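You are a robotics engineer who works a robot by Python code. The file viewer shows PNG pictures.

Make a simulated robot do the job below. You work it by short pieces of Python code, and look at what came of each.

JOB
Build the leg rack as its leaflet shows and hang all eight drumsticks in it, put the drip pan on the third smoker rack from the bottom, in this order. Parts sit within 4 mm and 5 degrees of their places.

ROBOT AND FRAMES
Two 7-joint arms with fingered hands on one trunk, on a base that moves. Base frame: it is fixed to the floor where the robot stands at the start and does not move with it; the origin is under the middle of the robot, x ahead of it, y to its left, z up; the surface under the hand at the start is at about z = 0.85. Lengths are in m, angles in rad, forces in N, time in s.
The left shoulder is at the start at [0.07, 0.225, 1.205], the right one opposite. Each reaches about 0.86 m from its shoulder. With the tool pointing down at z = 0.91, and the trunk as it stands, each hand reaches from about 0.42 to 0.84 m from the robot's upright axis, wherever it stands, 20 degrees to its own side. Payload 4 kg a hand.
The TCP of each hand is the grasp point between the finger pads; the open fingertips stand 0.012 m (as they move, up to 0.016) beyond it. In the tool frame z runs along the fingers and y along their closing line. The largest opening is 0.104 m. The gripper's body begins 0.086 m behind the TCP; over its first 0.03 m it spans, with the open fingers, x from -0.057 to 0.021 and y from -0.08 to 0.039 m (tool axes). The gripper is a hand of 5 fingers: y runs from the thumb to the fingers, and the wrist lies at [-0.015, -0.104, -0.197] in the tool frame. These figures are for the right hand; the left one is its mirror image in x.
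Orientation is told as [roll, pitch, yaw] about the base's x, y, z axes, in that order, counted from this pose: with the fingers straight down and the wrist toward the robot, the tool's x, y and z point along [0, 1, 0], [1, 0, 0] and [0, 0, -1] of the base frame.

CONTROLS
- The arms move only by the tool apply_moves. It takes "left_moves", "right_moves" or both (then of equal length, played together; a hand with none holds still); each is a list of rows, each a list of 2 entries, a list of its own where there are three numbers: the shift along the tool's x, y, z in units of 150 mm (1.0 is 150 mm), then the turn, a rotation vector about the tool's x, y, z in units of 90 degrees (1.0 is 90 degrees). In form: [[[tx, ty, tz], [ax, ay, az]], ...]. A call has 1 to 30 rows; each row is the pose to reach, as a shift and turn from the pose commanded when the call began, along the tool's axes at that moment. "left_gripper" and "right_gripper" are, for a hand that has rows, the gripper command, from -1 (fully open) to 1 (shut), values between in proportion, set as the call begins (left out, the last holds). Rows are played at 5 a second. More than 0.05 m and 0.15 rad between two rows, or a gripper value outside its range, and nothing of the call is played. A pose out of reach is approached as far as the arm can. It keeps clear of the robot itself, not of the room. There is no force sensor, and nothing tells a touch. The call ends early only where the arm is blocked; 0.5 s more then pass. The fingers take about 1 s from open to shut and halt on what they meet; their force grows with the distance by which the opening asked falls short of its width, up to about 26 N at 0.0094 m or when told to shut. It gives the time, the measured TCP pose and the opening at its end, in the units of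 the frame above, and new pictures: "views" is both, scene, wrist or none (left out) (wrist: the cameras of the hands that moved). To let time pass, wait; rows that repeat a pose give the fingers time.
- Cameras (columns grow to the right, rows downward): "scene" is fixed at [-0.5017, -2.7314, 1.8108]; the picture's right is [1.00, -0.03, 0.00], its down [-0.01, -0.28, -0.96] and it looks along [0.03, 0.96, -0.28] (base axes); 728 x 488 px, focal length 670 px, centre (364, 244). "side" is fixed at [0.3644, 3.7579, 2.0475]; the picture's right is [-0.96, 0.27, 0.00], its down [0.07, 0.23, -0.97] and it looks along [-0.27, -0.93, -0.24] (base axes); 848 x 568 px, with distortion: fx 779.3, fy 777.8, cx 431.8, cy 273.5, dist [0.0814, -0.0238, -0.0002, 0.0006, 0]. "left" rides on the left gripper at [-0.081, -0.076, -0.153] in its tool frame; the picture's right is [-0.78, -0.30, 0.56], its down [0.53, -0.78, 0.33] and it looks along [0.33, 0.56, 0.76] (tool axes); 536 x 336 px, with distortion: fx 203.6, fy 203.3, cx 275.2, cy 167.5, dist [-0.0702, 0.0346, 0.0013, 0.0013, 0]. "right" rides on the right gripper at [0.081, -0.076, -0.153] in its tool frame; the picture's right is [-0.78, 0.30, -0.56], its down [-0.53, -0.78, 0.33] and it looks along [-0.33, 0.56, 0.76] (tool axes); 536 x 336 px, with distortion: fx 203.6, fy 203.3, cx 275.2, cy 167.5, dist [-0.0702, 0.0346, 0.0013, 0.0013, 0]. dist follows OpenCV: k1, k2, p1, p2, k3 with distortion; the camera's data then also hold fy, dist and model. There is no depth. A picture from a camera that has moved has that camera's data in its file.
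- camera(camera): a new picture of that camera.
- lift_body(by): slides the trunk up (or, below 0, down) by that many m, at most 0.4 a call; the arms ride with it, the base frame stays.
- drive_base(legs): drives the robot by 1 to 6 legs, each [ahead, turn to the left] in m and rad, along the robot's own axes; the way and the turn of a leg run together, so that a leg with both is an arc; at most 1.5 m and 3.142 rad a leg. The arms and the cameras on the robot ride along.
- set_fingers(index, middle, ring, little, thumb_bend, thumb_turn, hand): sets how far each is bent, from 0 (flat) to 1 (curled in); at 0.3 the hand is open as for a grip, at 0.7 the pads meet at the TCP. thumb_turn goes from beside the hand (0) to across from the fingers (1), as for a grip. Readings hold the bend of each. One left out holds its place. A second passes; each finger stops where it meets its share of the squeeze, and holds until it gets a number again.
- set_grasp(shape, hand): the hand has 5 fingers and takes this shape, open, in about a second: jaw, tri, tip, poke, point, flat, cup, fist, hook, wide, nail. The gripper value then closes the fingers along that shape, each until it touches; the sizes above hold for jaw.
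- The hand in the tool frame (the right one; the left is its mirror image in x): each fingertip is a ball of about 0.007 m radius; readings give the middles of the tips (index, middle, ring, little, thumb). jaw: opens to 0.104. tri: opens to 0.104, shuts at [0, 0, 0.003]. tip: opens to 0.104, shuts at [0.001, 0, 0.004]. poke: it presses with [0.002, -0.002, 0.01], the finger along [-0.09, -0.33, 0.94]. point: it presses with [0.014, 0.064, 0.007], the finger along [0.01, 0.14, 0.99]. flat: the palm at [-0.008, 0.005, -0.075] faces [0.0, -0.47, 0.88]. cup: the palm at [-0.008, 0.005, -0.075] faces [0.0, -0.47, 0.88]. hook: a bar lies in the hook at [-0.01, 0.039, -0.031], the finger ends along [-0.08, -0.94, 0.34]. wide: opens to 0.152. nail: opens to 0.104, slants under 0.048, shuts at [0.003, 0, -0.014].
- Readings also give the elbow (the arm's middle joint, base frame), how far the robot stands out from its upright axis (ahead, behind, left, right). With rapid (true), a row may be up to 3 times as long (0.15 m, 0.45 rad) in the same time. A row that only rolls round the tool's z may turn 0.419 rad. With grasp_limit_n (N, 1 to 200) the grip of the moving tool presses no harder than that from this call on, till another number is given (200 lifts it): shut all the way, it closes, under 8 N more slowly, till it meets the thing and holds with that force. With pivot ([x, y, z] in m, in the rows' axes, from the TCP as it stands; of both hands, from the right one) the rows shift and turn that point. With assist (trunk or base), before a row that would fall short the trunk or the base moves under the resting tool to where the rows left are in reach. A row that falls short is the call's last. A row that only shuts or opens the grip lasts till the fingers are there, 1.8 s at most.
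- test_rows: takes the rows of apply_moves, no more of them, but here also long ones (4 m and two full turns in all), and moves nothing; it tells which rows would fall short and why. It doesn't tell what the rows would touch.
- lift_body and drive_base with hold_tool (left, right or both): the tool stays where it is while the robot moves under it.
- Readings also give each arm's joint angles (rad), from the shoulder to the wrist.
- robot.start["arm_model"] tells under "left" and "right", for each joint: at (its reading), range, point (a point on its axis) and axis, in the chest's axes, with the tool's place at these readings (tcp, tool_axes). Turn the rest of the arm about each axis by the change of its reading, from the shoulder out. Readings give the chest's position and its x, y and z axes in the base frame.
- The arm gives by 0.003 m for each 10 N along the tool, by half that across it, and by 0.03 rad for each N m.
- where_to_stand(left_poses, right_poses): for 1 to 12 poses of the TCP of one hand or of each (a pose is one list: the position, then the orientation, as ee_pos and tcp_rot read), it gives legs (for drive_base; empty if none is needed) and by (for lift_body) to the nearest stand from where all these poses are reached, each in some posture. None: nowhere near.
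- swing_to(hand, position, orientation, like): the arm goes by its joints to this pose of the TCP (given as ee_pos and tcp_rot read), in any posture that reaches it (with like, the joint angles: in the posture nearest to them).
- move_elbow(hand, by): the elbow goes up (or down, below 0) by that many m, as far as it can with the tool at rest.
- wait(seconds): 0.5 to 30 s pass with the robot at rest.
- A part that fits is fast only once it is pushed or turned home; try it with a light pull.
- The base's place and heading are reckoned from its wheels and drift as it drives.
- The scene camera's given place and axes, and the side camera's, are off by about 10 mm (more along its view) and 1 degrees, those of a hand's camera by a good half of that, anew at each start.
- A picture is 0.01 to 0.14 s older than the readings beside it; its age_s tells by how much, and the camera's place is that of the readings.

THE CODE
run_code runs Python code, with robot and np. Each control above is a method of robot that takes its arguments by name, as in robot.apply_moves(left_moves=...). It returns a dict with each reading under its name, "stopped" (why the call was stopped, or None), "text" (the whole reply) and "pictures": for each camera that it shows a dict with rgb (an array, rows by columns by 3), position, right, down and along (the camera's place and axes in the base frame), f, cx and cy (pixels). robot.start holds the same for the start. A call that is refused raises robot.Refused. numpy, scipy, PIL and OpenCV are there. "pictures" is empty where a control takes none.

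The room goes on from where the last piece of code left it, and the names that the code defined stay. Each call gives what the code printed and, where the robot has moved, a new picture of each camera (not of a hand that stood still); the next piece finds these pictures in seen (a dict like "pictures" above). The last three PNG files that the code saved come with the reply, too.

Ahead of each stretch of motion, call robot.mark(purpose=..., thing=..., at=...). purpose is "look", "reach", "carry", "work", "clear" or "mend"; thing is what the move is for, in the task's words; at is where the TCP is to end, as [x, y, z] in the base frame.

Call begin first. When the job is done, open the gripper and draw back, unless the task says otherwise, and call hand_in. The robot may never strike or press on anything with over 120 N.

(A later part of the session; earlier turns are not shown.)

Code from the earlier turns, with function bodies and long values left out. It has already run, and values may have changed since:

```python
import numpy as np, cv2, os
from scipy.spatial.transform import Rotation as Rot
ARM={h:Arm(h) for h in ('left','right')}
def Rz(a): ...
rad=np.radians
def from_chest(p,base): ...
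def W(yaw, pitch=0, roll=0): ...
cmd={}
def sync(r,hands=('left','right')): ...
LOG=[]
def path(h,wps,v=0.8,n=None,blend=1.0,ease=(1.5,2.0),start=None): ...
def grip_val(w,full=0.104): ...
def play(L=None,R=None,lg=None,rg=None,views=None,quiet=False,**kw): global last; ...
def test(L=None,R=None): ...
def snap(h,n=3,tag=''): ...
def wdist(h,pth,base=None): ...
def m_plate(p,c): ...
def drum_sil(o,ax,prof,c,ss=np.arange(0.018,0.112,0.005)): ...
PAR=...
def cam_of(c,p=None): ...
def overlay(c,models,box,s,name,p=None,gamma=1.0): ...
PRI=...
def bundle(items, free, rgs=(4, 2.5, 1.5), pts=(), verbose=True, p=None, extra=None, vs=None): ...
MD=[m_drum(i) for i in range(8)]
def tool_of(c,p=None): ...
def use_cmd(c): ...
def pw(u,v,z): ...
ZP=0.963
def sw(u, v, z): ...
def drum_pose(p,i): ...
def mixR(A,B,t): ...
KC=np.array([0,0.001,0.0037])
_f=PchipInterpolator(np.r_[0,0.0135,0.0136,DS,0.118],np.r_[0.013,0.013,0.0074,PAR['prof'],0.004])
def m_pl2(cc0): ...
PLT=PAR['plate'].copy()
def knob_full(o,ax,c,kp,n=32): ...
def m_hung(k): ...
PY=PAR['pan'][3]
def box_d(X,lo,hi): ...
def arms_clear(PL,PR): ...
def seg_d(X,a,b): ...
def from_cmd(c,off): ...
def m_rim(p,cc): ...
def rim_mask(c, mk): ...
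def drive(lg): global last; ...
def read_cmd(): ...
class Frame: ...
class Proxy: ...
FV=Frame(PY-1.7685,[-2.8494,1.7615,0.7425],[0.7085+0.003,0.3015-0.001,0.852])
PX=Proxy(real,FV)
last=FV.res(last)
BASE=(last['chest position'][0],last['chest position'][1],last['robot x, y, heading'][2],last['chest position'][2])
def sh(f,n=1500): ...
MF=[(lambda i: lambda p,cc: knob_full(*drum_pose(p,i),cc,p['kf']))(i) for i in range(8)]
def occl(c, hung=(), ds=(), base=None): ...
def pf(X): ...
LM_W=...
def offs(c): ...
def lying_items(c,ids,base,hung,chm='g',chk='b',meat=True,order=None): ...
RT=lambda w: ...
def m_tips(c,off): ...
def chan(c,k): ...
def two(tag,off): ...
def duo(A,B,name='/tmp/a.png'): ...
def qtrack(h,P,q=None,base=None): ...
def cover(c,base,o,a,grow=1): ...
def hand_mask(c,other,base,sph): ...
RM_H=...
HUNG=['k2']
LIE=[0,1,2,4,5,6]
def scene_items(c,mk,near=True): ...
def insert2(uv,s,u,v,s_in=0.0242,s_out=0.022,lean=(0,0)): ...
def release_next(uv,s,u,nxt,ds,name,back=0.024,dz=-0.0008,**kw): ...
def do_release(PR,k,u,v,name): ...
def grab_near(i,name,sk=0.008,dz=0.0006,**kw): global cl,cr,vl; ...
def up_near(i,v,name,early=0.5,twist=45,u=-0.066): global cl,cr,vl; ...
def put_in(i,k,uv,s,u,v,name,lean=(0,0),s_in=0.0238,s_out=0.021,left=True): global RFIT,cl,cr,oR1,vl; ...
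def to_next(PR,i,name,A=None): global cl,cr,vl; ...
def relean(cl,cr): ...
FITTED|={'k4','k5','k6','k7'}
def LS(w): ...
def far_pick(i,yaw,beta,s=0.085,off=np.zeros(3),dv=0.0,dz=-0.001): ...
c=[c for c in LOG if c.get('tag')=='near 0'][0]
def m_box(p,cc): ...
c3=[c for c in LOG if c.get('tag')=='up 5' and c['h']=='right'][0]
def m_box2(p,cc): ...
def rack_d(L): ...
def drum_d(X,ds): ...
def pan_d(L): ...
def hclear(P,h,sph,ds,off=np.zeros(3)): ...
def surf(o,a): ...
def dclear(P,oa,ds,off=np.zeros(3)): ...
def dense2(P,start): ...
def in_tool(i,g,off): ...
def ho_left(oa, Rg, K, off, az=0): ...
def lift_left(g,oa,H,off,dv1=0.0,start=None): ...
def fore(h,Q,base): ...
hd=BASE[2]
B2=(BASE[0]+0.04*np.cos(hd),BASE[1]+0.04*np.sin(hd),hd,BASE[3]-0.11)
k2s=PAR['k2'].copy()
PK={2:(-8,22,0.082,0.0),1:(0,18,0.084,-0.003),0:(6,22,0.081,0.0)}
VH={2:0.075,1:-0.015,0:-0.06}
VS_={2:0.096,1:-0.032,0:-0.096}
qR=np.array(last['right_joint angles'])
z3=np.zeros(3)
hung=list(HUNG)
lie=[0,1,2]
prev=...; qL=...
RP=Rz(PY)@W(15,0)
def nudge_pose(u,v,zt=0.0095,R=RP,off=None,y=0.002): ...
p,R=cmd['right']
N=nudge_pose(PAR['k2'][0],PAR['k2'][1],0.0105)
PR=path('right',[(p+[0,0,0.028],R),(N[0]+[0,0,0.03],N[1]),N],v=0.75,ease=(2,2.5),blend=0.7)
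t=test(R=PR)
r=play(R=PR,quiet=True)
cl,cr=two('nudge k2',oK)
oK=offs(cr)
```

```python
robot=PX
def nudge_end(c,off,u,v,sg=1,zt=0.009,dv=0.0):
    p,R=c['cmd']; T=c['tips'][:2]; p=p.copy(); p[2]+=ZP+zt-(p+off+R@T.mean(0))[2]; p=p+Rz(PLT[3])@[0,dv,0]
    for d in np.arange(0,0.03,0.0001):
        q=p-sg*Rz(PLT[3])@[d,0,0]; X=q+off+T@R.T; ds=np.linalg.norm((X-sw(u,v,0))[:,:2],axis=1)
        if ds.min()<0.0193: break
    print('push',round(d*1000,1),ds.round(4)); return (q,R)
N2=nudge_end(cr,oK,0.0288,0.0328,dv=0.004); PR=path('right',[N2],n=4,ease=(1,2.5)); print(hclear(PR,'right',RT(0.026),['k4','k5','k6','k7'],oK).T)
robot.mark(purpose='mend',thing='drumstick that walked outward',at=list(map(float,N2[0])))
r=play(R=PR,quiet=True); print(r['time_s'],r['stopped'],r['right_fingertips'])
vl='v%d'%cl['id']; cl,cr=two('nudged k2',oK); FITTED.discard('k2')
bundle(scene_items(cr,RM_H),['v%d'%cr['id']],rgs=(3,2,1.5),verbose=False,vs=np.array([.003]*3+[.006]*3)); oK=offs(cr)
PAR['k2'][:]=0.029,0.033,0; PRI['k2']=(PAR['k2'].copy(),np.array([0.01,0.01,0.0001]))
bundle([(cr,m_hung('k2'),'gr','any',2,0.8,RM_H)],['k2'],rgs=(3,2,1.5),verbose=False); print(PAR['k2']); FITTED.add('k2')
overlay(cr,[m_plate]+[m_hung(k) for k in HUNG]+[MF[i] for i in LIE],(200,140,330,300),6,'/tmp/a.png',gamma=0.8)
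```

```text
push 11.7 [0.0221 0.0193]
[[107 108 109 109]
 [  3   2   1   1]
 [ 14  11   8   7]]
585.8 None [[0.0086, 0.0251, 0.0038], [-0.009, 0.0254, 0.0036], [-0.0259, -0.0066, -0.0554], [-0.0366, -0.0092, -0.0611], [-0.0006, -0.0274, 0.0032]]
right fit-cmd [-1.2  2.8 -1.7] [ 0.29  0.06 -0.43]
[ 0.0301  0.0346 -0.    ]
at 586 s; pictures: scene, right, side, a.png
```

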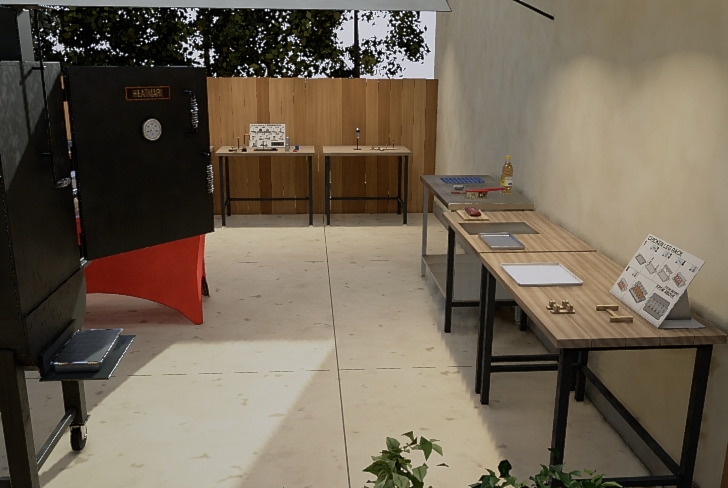

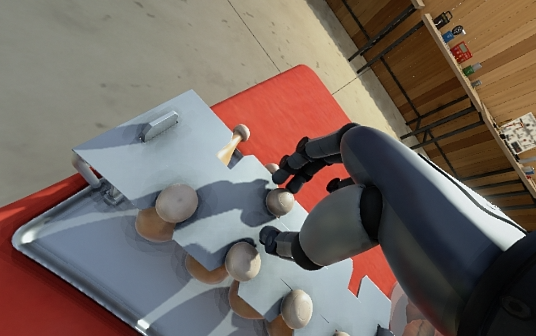

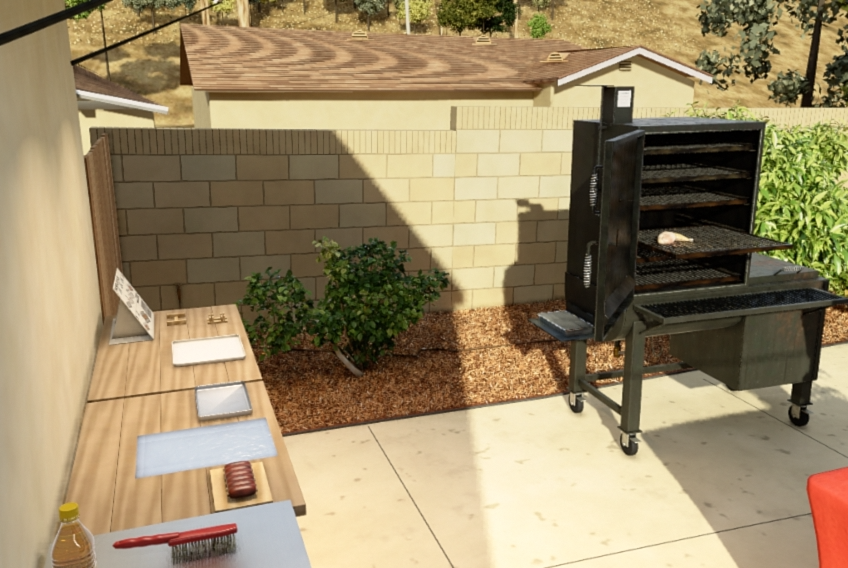

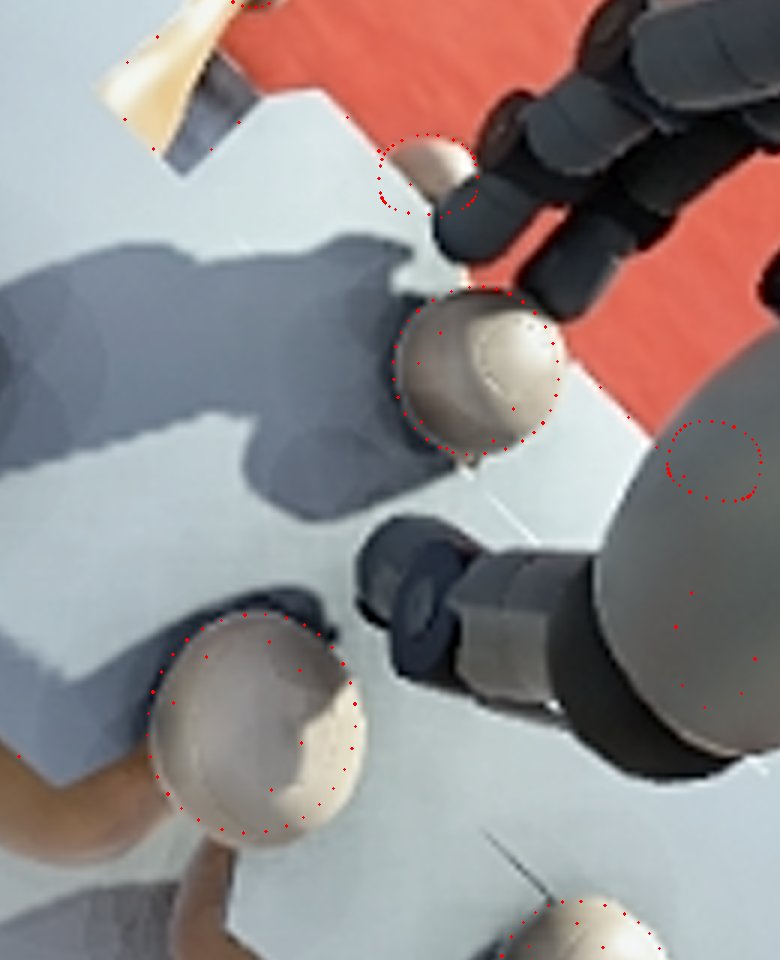

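```python
robot=PX
PK={2:(-11,22,0.081,0.0),1:(0,18,0.084,-0.003),0:(6,22,0.081,0.0)}
DB=np.array([0.04*np.cos(hd),0.04*np.sin(hd),-0.125]); B2=(BASE[0]+DB[0],BASE[1]+DB[1],hd,BASE[3]+DB[2])
g=far_pick(2,*PK[2][:3]); hov=(g[0]-0.075*g[1][:,2],g[1]); WR=(pw(0.03,-0.13,1.15),Rz(PY)@W(55,8))
print('hover',hclear([hov,(hov[0]+[0,0,0.05],hov[1]),(hov[0]+[0,0,0.1],hov[1])],'left',LS(0.036),[0,1,2]+HUNG),arms_clear([hov],[WR]),hclear([g],'left',LS(0.035),[0,1]+HUNG))
hl=(hov[0]-DB,hov[1]); hr=(WR[0]-DB,WR[1]); p,R=cmd['right']
PR=path('right',[(p+Rz(PY)@[0.003,0,0.004],R),(p+Rz(PY)@[0.003,0,0.035],R),hr],v=0.85,ease=(3,2.5),blend=0.7)
pl,Rl=cmd['left']; PL=[cmd['left']]*2+path('left',[(pl*0.6+hl[0]*0.4+[0,0.02,0.03],mixR(Rl,hl[1],0.4)),hl],n=len(PR)-2,ease=(2.5,2.5))
print(len(PR),hclear(PR,'right',RT(0.026),HUNG,oK).min(0),hclear(PL,'left',LS(0.036),HUNG).min(0),arms_clear(PL,PR).min(),wdist('left',PL).max(),wdist('right',PR).min())
t=test(L=PL,R=PR); print(t[:300]); print(qtrack('right',PR)[0][-1].round(2),qtrack('left',PL)[0][-1].round(2),qtrack('right',PR)[2][-1].round(2))
```

```text
hover [[ 71  13  30]
 [120  33  40]
 [170  80  78]] [198.] [[12  7  7]]
11 [115   8   2] [145  61  89] 85.0 0.6044704857887314 0.3720244513149342
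every row is in reach
left fingertips at the last pose, as now bent (base frame): [[-2.927, 1.773, 0.965], [-2.927, 1.789, 0.959], [-2.97, 1.826, 1.007], [-2.971, 1.839, 1.01], [-3.0, 1.781, 0.963]]
right fingertips at the last pose, as now bent (base frame): [[-2.748, 1.777, 1.162], [-2.741, 1.793,
[ 1.73  0.94 -1.38  1.99  1.61 -1.12  0.1 ] [ 1.53  0.32 -1.87  0.8   2.49 -1.51 -1.28] [ 0.51 -0.2   1.38]
at 586 s; pictures: scene, side
```

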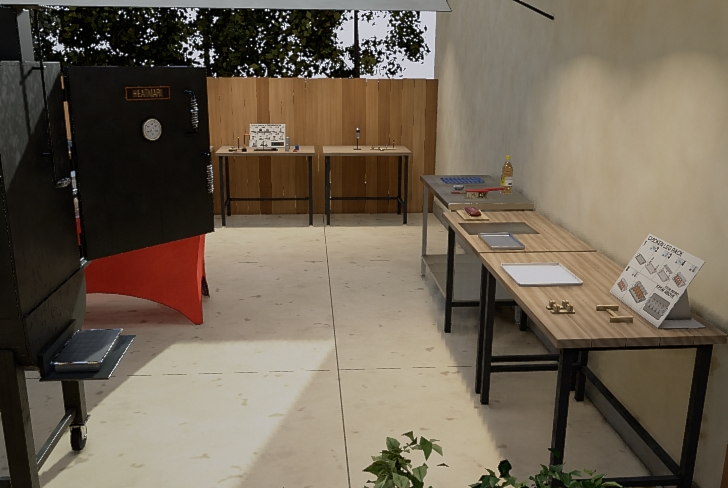

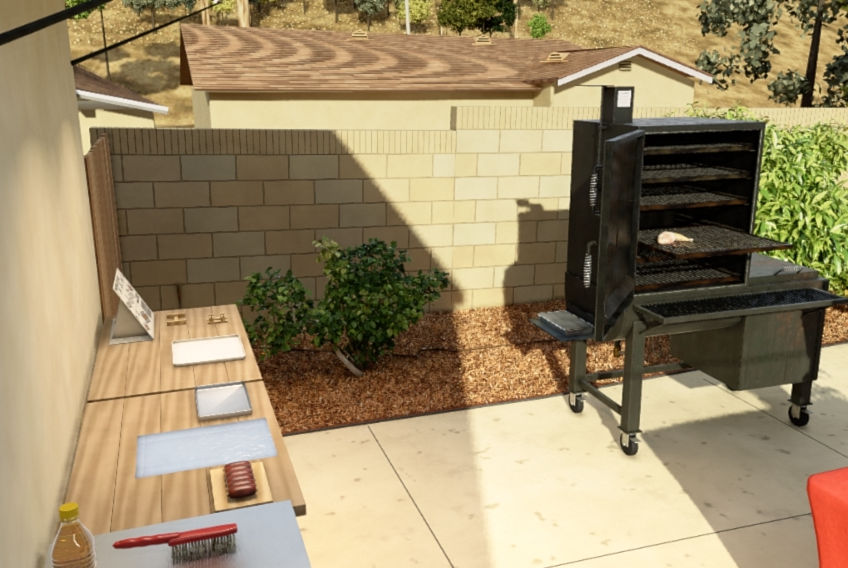

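```python
robot=PX
robot.mark(purpose='reach',thing='fallen drumstick, far left',at=list(map(float,hov[0])))
r=play(L=PL,R=PR,lg=grip_val(0.056),rg=grip_val(0.042),quiet=True); print(r['time_s'],r['stopped'],r['left_elbow'],r['right_elbow'],r['chest position'])
def body_move(fn):
    global last,BASE
    x0=np.array(last['robot x, y, heading'],float); z0=last['chest position'][2]; rd0={h:np.array(last[h+'_ee_pos']) for h in cmd}
    r=fn(); last=r; x1=np.array(r['robot x, y, heading'],float); dz=r['chest position'][2]-z0; Q=Rz(x1[2]-x0[2])
    for h in cmd:
        p,R=cmd[h]; cmd[h]=(Q@(p-[x0[0],x0[1],0])+[x1[0],x1[1],dz],Q@R); print(h,'read-cmd',((np.array(r[h+'_ee_pos'])-cmd[h][0])*1000).round(1),'before',((rd0[h]-p)*1000).round(1))
    BASE=(r['chest position'][0],r['chest position'][1],x1[2],r['chest position'][2]); print(r['time_s'],r['stopped'],x1,BASE); return r
r=body_move(lambda: robot.drive_base(legs=[[0.04,0.0]]))
cl=snap('left',3,'far hi'); cl['id']=len(LOG)-1; use_cmd(cl); from_cmd(cl,np.array([-0.002,0,-0.003]))
overlay(cl,[m_plate,m_rim]+[m_hung(k) for k in HUNG]+[MF[i] for i in LIE],(130,20,460,300),3.5,'/tmp/a.png',gamma=0.8)
```

```text
588.6 None [0.555, 0.6016, 1.321] [0.5112, -0.1973, 1.381] [0.194, 0.2581, 1.3503]
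left read-cmd [ 1.2  0.5 -4.1] before [-0.8 -1.6 -1.3]
right read-cmd [ 2.1  3.2 -4.5] before [ 0.3  0.7 -1.7]
590.1 None [0.232  0.2617 0.0797] (0.2364, 0.2618, np.float64(0.07965416173761586), 1.3507)
at 590 s; pictures: scene, right, left, side, a.png
```

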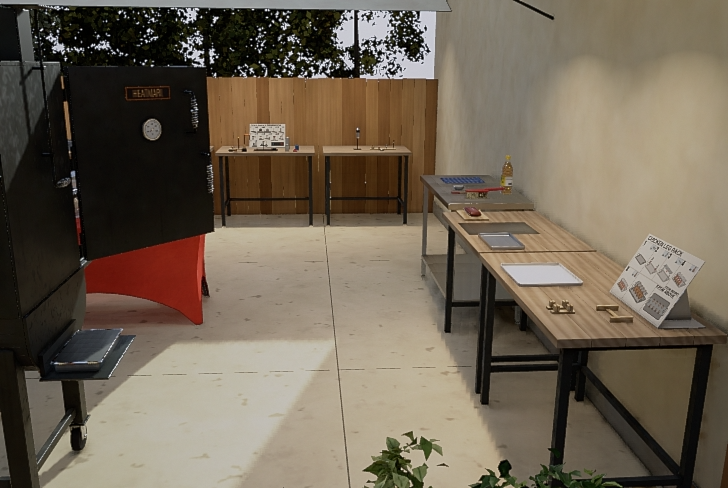

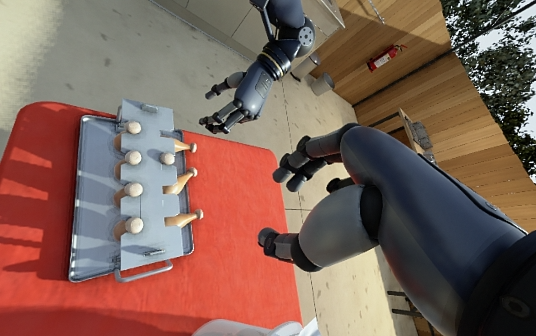

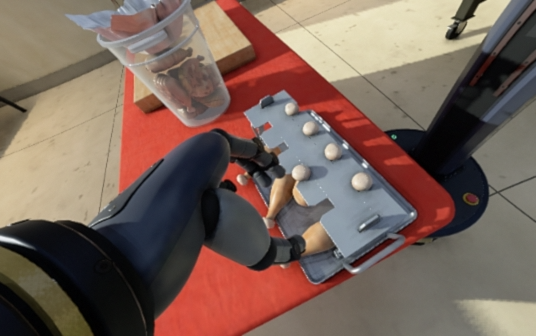

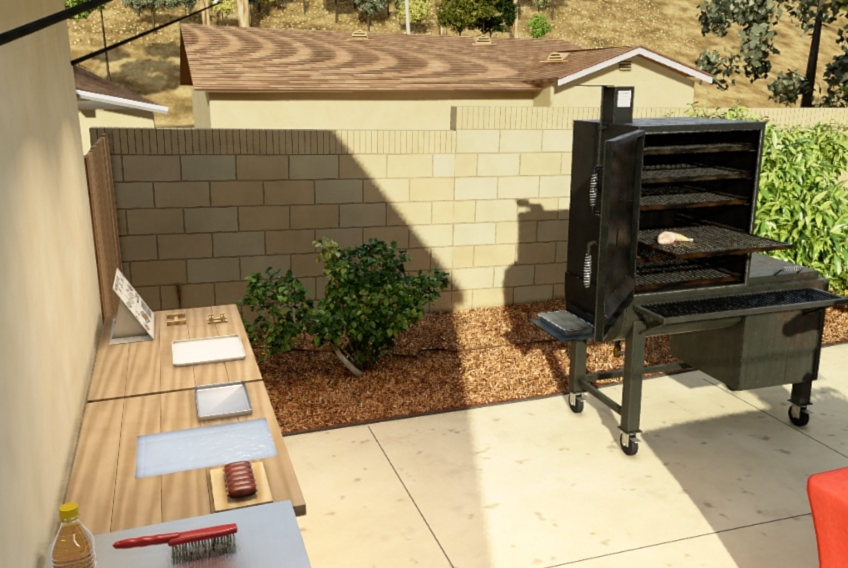

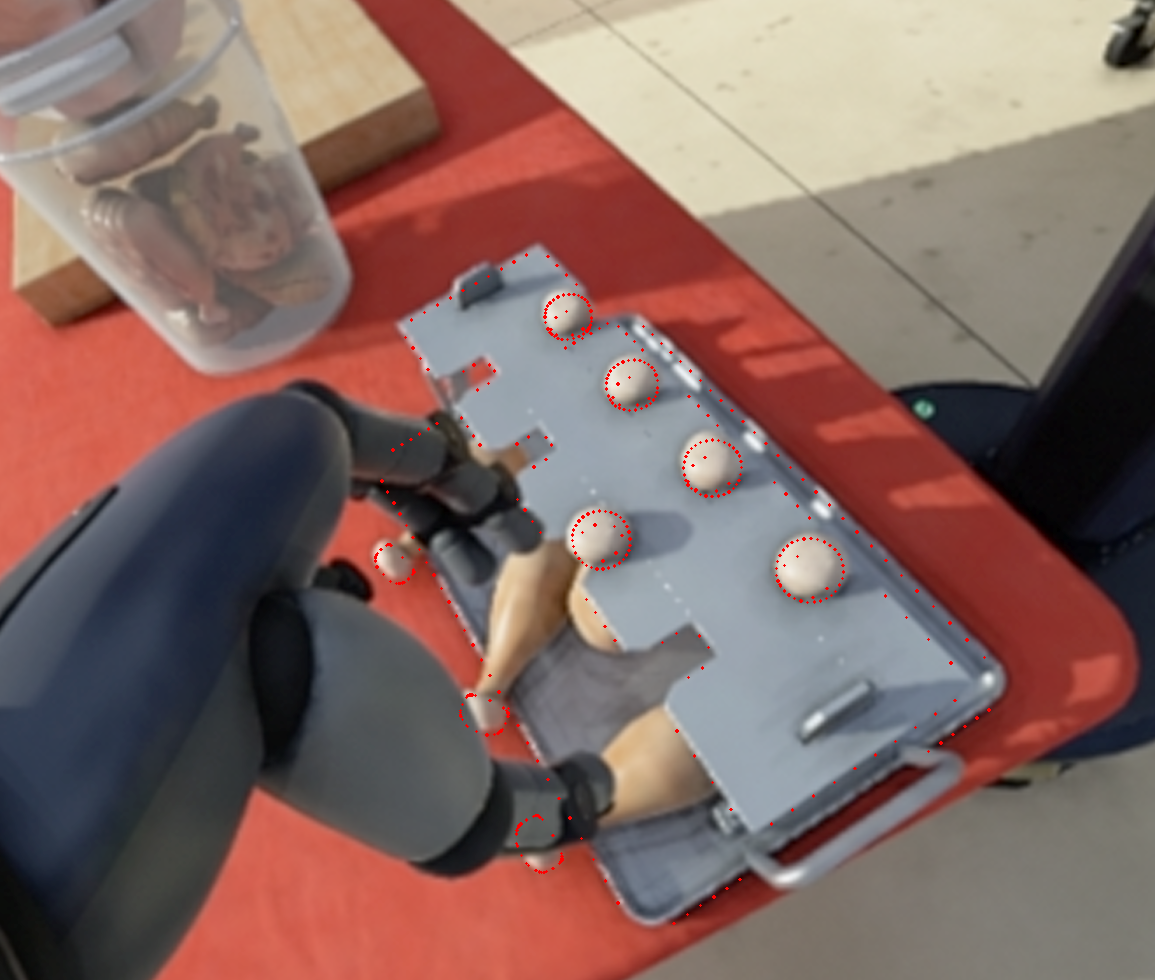

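```python
robot=PX
r=body_move(lambda: robot.lift_body(by=-0.123))
oL=np.array([-0.001,0.001,-0.006])
LM_H=LM_W
def snapL(tag,off):
    c=snap('left',3,tag); c['id']=len(LOG)-1; from_cmd(c,off); return c
def snapR(tag,off):
    c=snap('right',3,tag); c['id']=len(LOG)-1; from_cmd(c,off); return c
def scene_items(c,mk,meat=False):
    it=[(c,m_pl2(cam_of(c)),'nrb','in',3,0.5,mk),(c,m_pl2(cam_of(c)),'b','any',5,0.9,mk),(c,m_plate,'nrb','in',3,0.7,mk),(c,m_rim,'nrb','in',6,0.9,occl(c,HUNG,LIE,rim_mask(c,mk)))]
    it+=lying_items(c,LIE,mk,HUNG,'rb','g',meat=meat)+[(c,m_hung(k),'kn','in',2,1.2,mk) for k in HUNG if k in FITTED]
    return it
cl=snapL('hover 2',oL); bundle(scene_items(cl,LM_H,True),['v%d'%cl['id']],rgs=(4,2.5,1.5),vs=np.array([.004]*3+[.008]*3)); oL=offs(cl)
cr=snapR('wait',np.array([-0.001,0.004,-0.006])); mk=hand_mask(cr,cl,RM_H,[((-x[0],x[1],x[2]),r) for x,r in LS(0.035)]); bundle(scene_items(cr,mk,True),['v%d'%cr['id']],rgs=(4,2.5,1.5),vs=np.array([.004]*3+[.008]*3)); oW=offs(cr)
duo(overlay(cl,[m_plate,m_rim]+[m_hung(k) for k in HUNG]+[MF[i] for i in LIE]+[MD[i] for i in LIE],(200,60,460,320),3.5,None,gamma=0.8),overlay(cr,[m_plate,m_tips(cl,oL)]+[MF[i] for i in LIE],(130,90,260,260),5,None))
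print(last['left_elbow'],last['left_joint angles'],last['left_fingertips'])
```

```text
left read-cmd [-3.2  0.1 -0.6] before [ 1.2  0.5 -4.1]
right read-cmd [-2.1  3.2  0. ] before [ 2.1  3.2 -4.5]
592.3 None [0.2316 0.2617 0.0797] (0.232, 0.2613, np.float64(0.07965416173761586), 1.2275)
{236: (351, 0.42)} []
v236 [ 0.0014 -0.0039 -0.0035  0.0022 -0.0018 -0.0006] sd [0.5 0.3 0.2 1.2 1.8 1.3]
left fit-cmd [-3.8  1.5 -1.6] [ 0.16  0.01 -0.05]
{237: (467, 0.31)} []
v237 [-0.0016 -0.0019 -0.0047 -0.0004 -0.0094 -0.0091] sd [0.5 0.7 0.4 1.5 1.6 1.1]
right fit-cmd [-4.2  4.7 -2.3] [ 0.43 -0.34 -0.51]
[0.5934, 0.6092, 1.1985] [1.491, 0.333, -1.787, 0.81, 2.412, -1.511, -1.258] [[-0.009, 0.0346, 0.0036], [0.0091, 0.0355, 0.0037], [0.0247, -0.0066, -0.0549], [0.0372, -0.0084, -0.0614], [-0.0002, -0.036, 0.0029]]
at 592 s; pictures: scene, right, left, side, a.png
```

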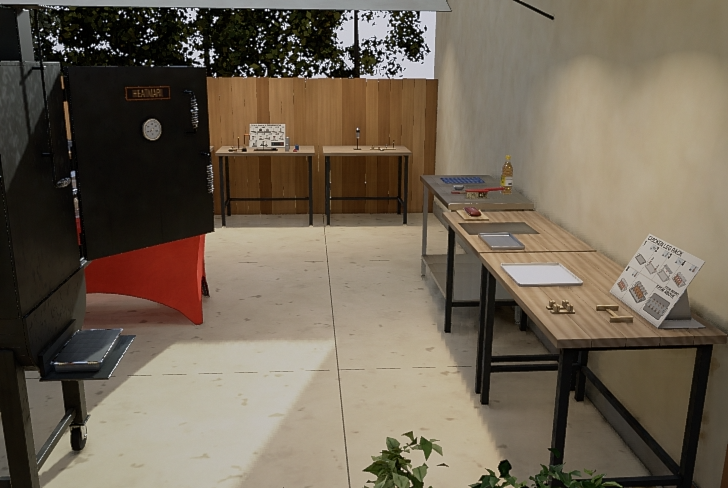

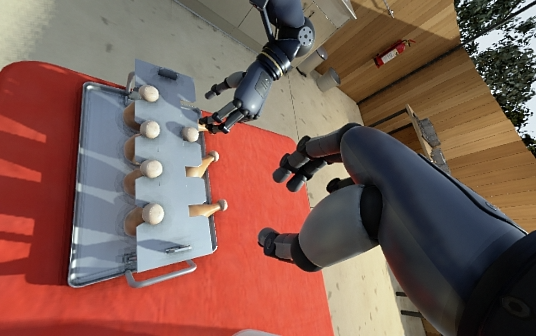

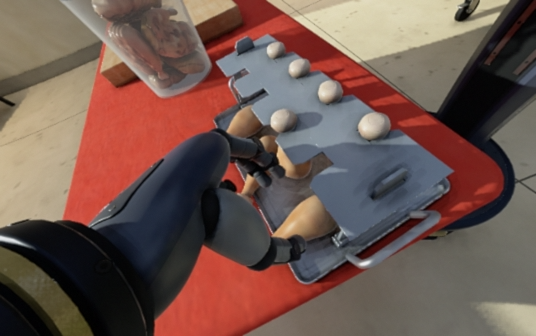

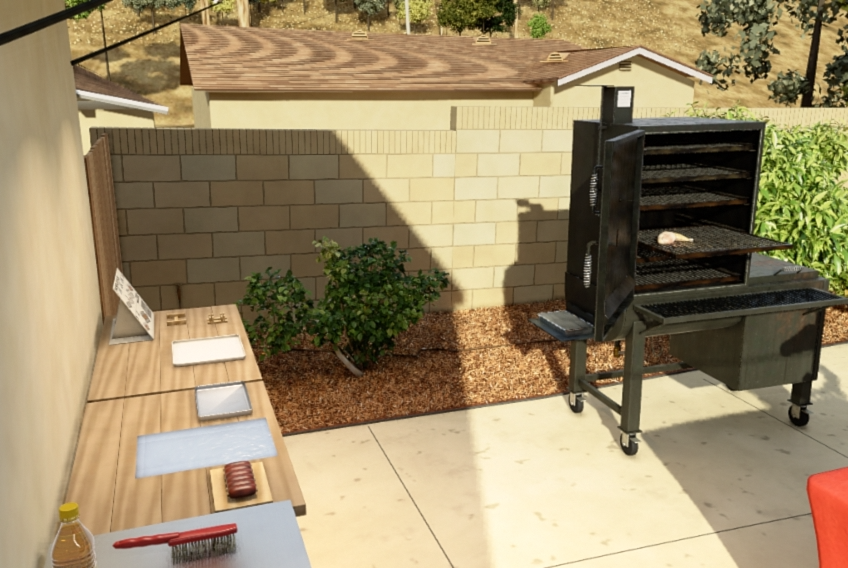

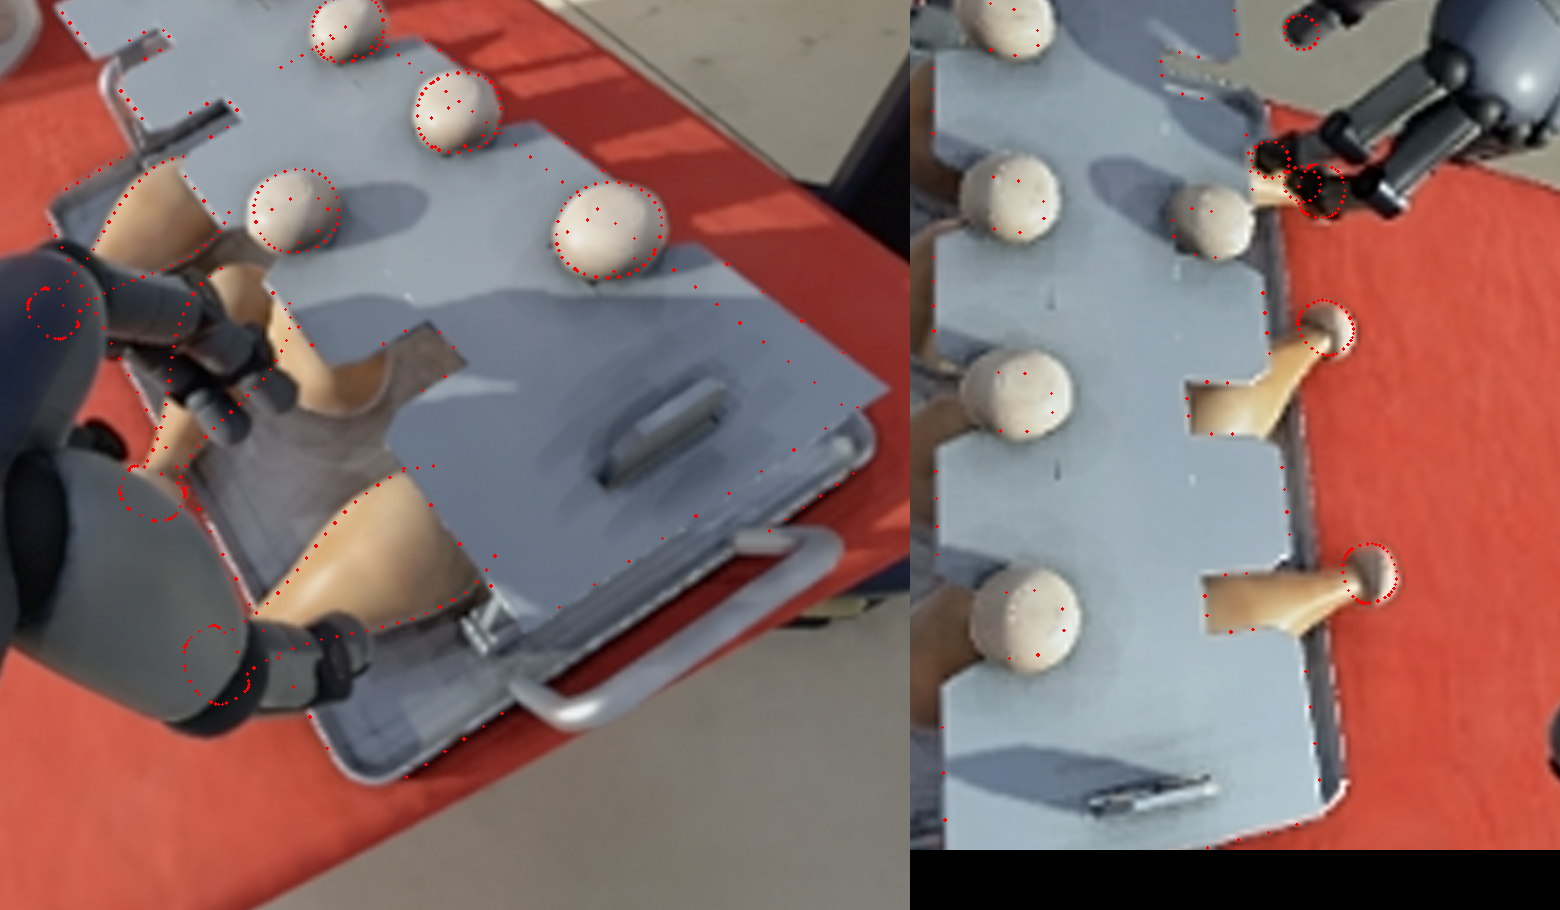

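```python
robot=PX
def grab_far(i,name,w=0.0355,dz=-0.002,close=True):
    global cl
    yaw,be,s_,dv=PK[i]; g=far_pick(i,yaw,be,s_,off=oL,dv=dv,dz=dz)
    PL=path('left',[(g[0]-0.045*g[1][:,2],g[1]),g],n=6,ease=(1.5,3)); print(hclear(PL,'left',LS(w),[j for j in LIE if j!=i]+HUNG,oL).T,hclear(PL,'left',LS(w),[i],oL)[:,2])
    t=test(L=PL); assert 'every row' in t,t
    robot.mark(purpose='reach',thing=name,at=list(map(float,g[0])))
    r=play(L=PL,grasp_limit_n=9,quiet=True); assert not r['stopped'],r['stopped']
    if close:
        r=play(L=[g],lg=1.0,quiet=True)
    t=np.array(r['left_fingertips']); sp=(t[0,1]+t[1,1])/2-t[4,1]; print(r['time_s'],t[[0,1,4]].tolist(),'span',round(sp,4),r['left_gripper_width'])
    cl=snapL('grip %d'%i,oL); return sp,t
sp,t=grab_far(2,'fallen drumstick, far left')
LIE.remove(2)
bundle(scene_items(cl,LM_H),['v%d'%cl['id']],rgs=(3,2,1.5),vs=np.array([.003]*3+[.008]*3),verbose=False); oL=offs(cl)
cr=snapR('wait',oW); PAR['v%d'%cr['id']]=PAR['v237']*[0,0,0,1,1,1]
mk=hand_mask(cr,cl,RM_H,[((-x[0],x[1],x[2]),r) for x,r in LS(0.03)]); bundle(scene_items(cr,mk,True),['v%d'%cr['id']],rgs=(3,2,1.5),vs=np.array([.004]*3+[.008]*3),verbose=False)
duo(overlay(cl,[m_plate,MD[2],MF[2],m_tips(cl,oL)],(190,120,370,290),5,None,gamma=0.7),overlay(cr,[m_plate,MF[2],MD[2],m_tips(cl,oL)],(170,80,250,160),9,None))
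```

```text
[[67 51 35 22 14 11]
 [10  9  7  4  8  7]
 [27 23 17 10  7  6]] [46 29 15  6  4  4]
594.9 [[-0.009, 0.0291, 0.0032], [0.0076, 0.0272, 0.0041], [0.0, -0.0286, 0.0038]] span 0.0568 0.0437
left fit-cmd [-3.2  0.6 -1.1] [ 0.2  -0.22 -0.38]
at 595 s; pictures: scene, left, side, a.png
```

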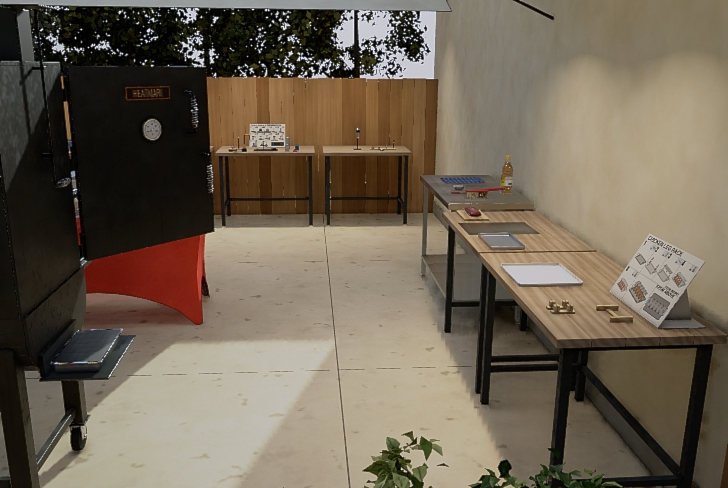

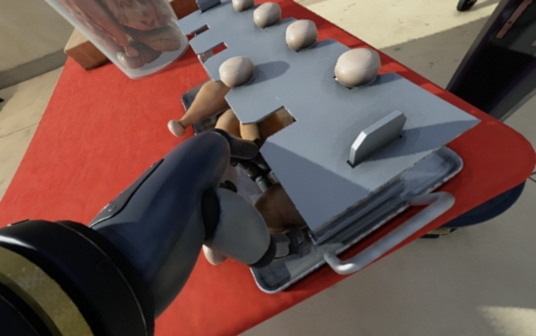

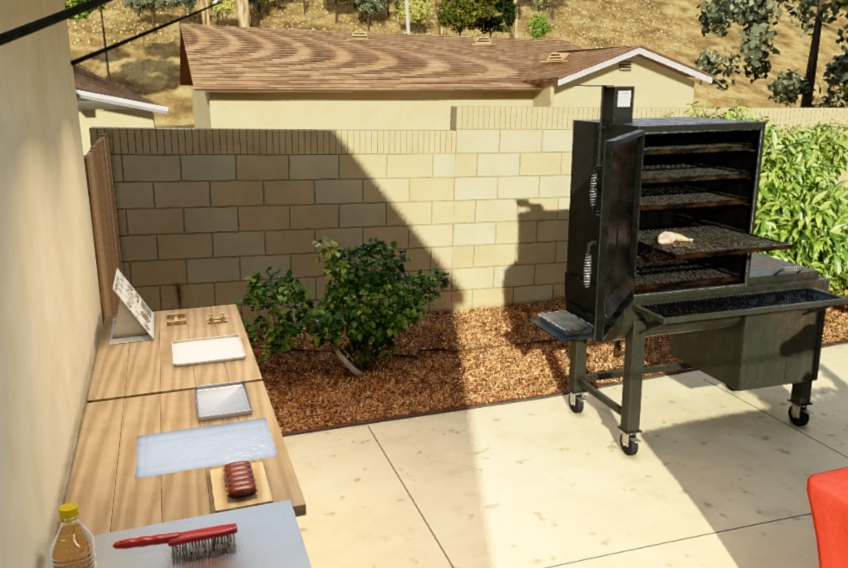

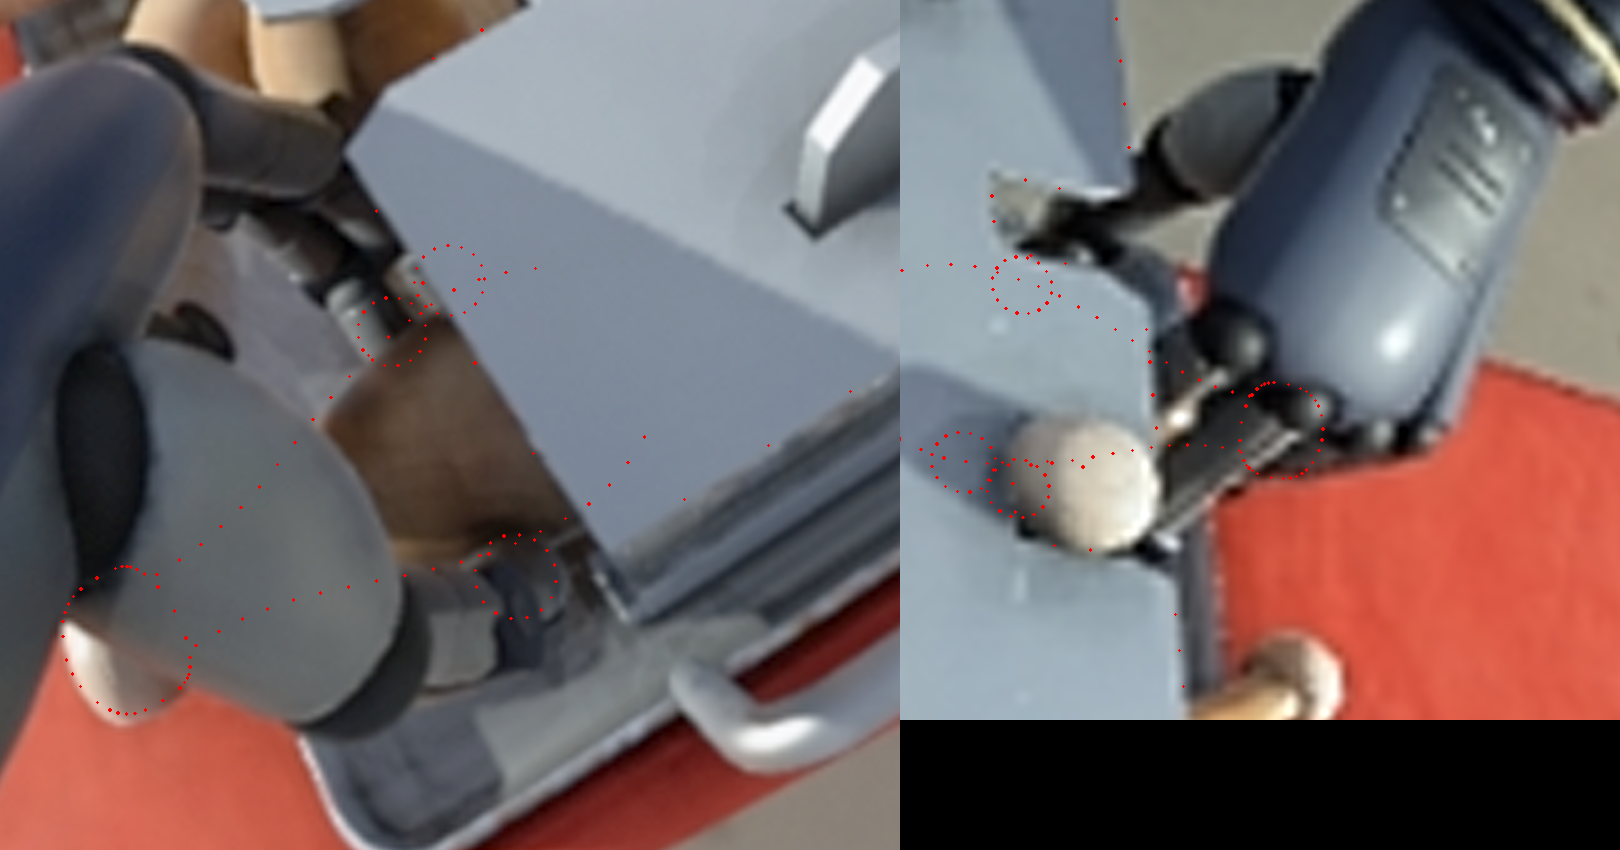

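```python
robot=PX
OA=in_tool(2,cmd['left'],oL); print(OA)
LSx=lambda w: LS(w)+[((-0.03,0.022,-0.04),0.012),((-0.045,0.012,-0.045),0.011)]
def hh(PL,PR,wl=0.028,wr=0.028,ol=np.zeros(3),orr=np.zeros(3)):
    A=LSx(wl); B=LSx(wr); xa=np.array([s_[0] for s_ in A])*[-1,1,1]; ra=np.array([s_[1] for s_ in A]); xb=np.array([s_[0] for s_ in B]); rb=np.array([s_[1] for s_ in B]); out=[]
    for k in range(max(len(PL),len(PR))):
        pl,Rl=PL[min(k,len(PL)-1)]; pr,Rr=PR[min(k,len(PR)-1)]
        out.append((np.linalg.norm((pl+ol+xa@Rl.T)[:,None]-(pr+orr+xb@Rr.T)[None],axis=2)-ra[:,None]-rb[None]).min())
    return (np.array(out)*1000).round(0)
def hd_clear(Ph,h,w,Pd,oa,oh=np.zeros(3),od=np.zeros(3)):
    A=LSx(w); x=np.array([s_[0] for s_ in A])*([1,1,1] if h=='right' else [-1,1,1]); r=np.array([s_[1] for s_ in A]); out=[]
    for k in range(max(len(Ph),len(Pd))):
        p,R=Ph[min(k,len(Ph)-1)]; q,S=Pd[min(k,len(Pd)-1)]; out.append((drum_d(p+oh+x@R.T,[(q+od+S@oa[0],S@oa[1])])-r).min())
    return (np.array(out)*1000).round(0)
K=pw(0.085,0.07,1.118)
for az in (0,-20,-35,-50):
    H=ho_left(OA,None,K,z3,az); s_=''
    for yaw in (55,70,85):
        RK=Rz(PY)@W(yaw,3); T=(K-RK@KC,RK); s_+=' | yaw %d: %d'%(yaw,hh([H],[T])[0])
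    P2=lift_left(cmd['left'],OA,ho_left(OA,None,K,oL,az),oL); Q,E,EL=qtrack('left',P2)
    print(az,s_,len(P2),hclear(P2,'left',LS(0.028),LIE+HUNG,oL).min(0),dclear(dense2(P2,cmd['left']),OA,LIE+HUNG,oL)[3:].min(0),Q[-1].round(2),E.max().round(3),wdist('left',P2).max().round(3))
```

```text
(array([ 0.0736, -0.0149, -0.0251]), array([-0.9239,  0.1761,  0.3396]))
0  | yaw 55: 0 | yaw 70: 6 | yaw 85: 12 17 [15  5 14] [12 10 35] [ 1.52  0.82 -1.8   2.19  0.18 -0.76 -0.06] 0.0 0.597
-20  | yaw 55: 8 | yaw 70: 14 | yaw 85: 21 18 [15  4 14] [12 10 35] [ 1.43  0.96 -1.67  2.07  0.85 -0.29 -0.91] 0.0 0.598
-35  | yaw 55: 14 | yaw 70: 21 | yaw 85: 20 18 [15  4 14] [12 10 35] [ 1.25  0.96 -1.42  1.91  2.04 -0.45 -2.24] 0.0 0.598
-50  | yaw 55: 21 | yaw 70: 20 | yaw 85: 13 19 [15  4 14] [11 10 34] [ 1.16  0.89 -1.25  1.7   2.32 -0.82 -2.64] 0.0 0.598
at 595 s; pictures: none, as the robot has not moved
```

```python
robot=PX
YW=78
def to_handover(i,K,name,az=-12,dv1=0.0,go=True,nR=9):
    global cl,cr,HO_
    H=ho_left(OA,None,K,oL,az); PL=lift_left(cmd['left'],OA,H,oL,dv1); RK=Rz(PY)@W(YW,3); w=(K+[0,0,0.042]-RK@KC-oW,RK)
    PR=[cmd['right']]*(len(PL)-nR+1)+path('right',[w],n=nR,ease=(3,3))
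    print(len(PL),'hand',hclear(PL,'left',LS(0.028),LIE+HUNG,oL).min(0),'drum',dclear(dense2(PL,cmd['left']),OA,LIE+HUNG,oL)[3:].min(0),'hands',hh(PL,PR,ol=oL,orr=oW),'right-drum',hd_clear(PR,'right',0.028,PL,OA,oW,oL).min(),'take',hh([H],[(K-RK@KC-oW,RK)],ol=oL,orr=oW))
    t=test(L=PL,R=PR); assert 'every row' in t,t
    if not go: return PL,PR
    assert hh(PL,PR,ol=oL,orr=oW).min()>=15
    robot.mark(purpose='carry',thing=name,at=list(map(float,H[0])))
    r=play(L=PL,R=PR,rg=grip_val(0.042),quiet=True); t=np.array(r['left_fingertips']); print(r['time_s'],r['stopped'],t[[0,1,4]].tolist(),r['left_gripper_width'],r['left_joint angles'],r['right_joint angles'])
    cl=snapL('HO %d'%i,oL); cr=snapR('HO %d'%i,oW)
    PAR['hL']=np.r_[OA[0]+0.085*OA[1],OA[1][1]/-OA[1][0],OA[1][2]/-OA[1][0]]
    show_ho()
def heldL(p):
    v=p['hL']; a=np.array([-1,v[3],v[4]]); a=a/np.linalg.norm(a); return v[:3]-0.085*a,a
def worldL(p):
    pt,Rt=tool_of(cl,p); o,a=heldL(p); return pt+Rt@o,Rt@a
m_L=lambda p,cc: drum_sil(*worldL(p),p['prof'],cc); m_LK=lambda p,cc: knob_full(*worldL(p),cc,p['kf'])
def show_ho():
    oL_=tool_of(cl)[0]-cl['cmd'][0]; oR_=tool_of(cr)[0]-cr['cmd'][0]
    overlay(cl,[m_plate,m_rim,m_L,m_LK,m_tips(cr,oR_)]+[m_hung(k) for k in HUNG],(150,30,536,336),3,'/tmp/b.png',gamma=0.75)
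    overlay(cr,[m_plate,m_rim,m_L,m_LK,m_tips(cl,oL_)]+[m_hung(k) for k in HUNG],(130,130,330,336),5,'/tmp/a.png',gamma=0.75)
K=pw(0.085,0.07,1.118)
to_handover(2,K,'fallen drumstick, far left')
```

```text
17 hand [15  4 14] drum [12 10 35] hands [240. 234. 224. 211. 197. 186. 176. 163. 152. 137. 115.  85.  55.  37.  39.  44.  46.  46.] right-drum 25.0 take [14.]
599.0 None [[-0.009, 0.0291, 0.0032], [0.0076, 0.0272, 0.0041], [0.0, -0.0286, 0.0038]] 0.0416 [1.407, 0.925, -1.649, 2.147, 0.435, -0.478, -0.452] [1.689, 0.251, -1.321, 1.309, 1.765, -1.227, -0.309]
at 599 s; pictures: scene, right, left, side, b.png, a.png
```

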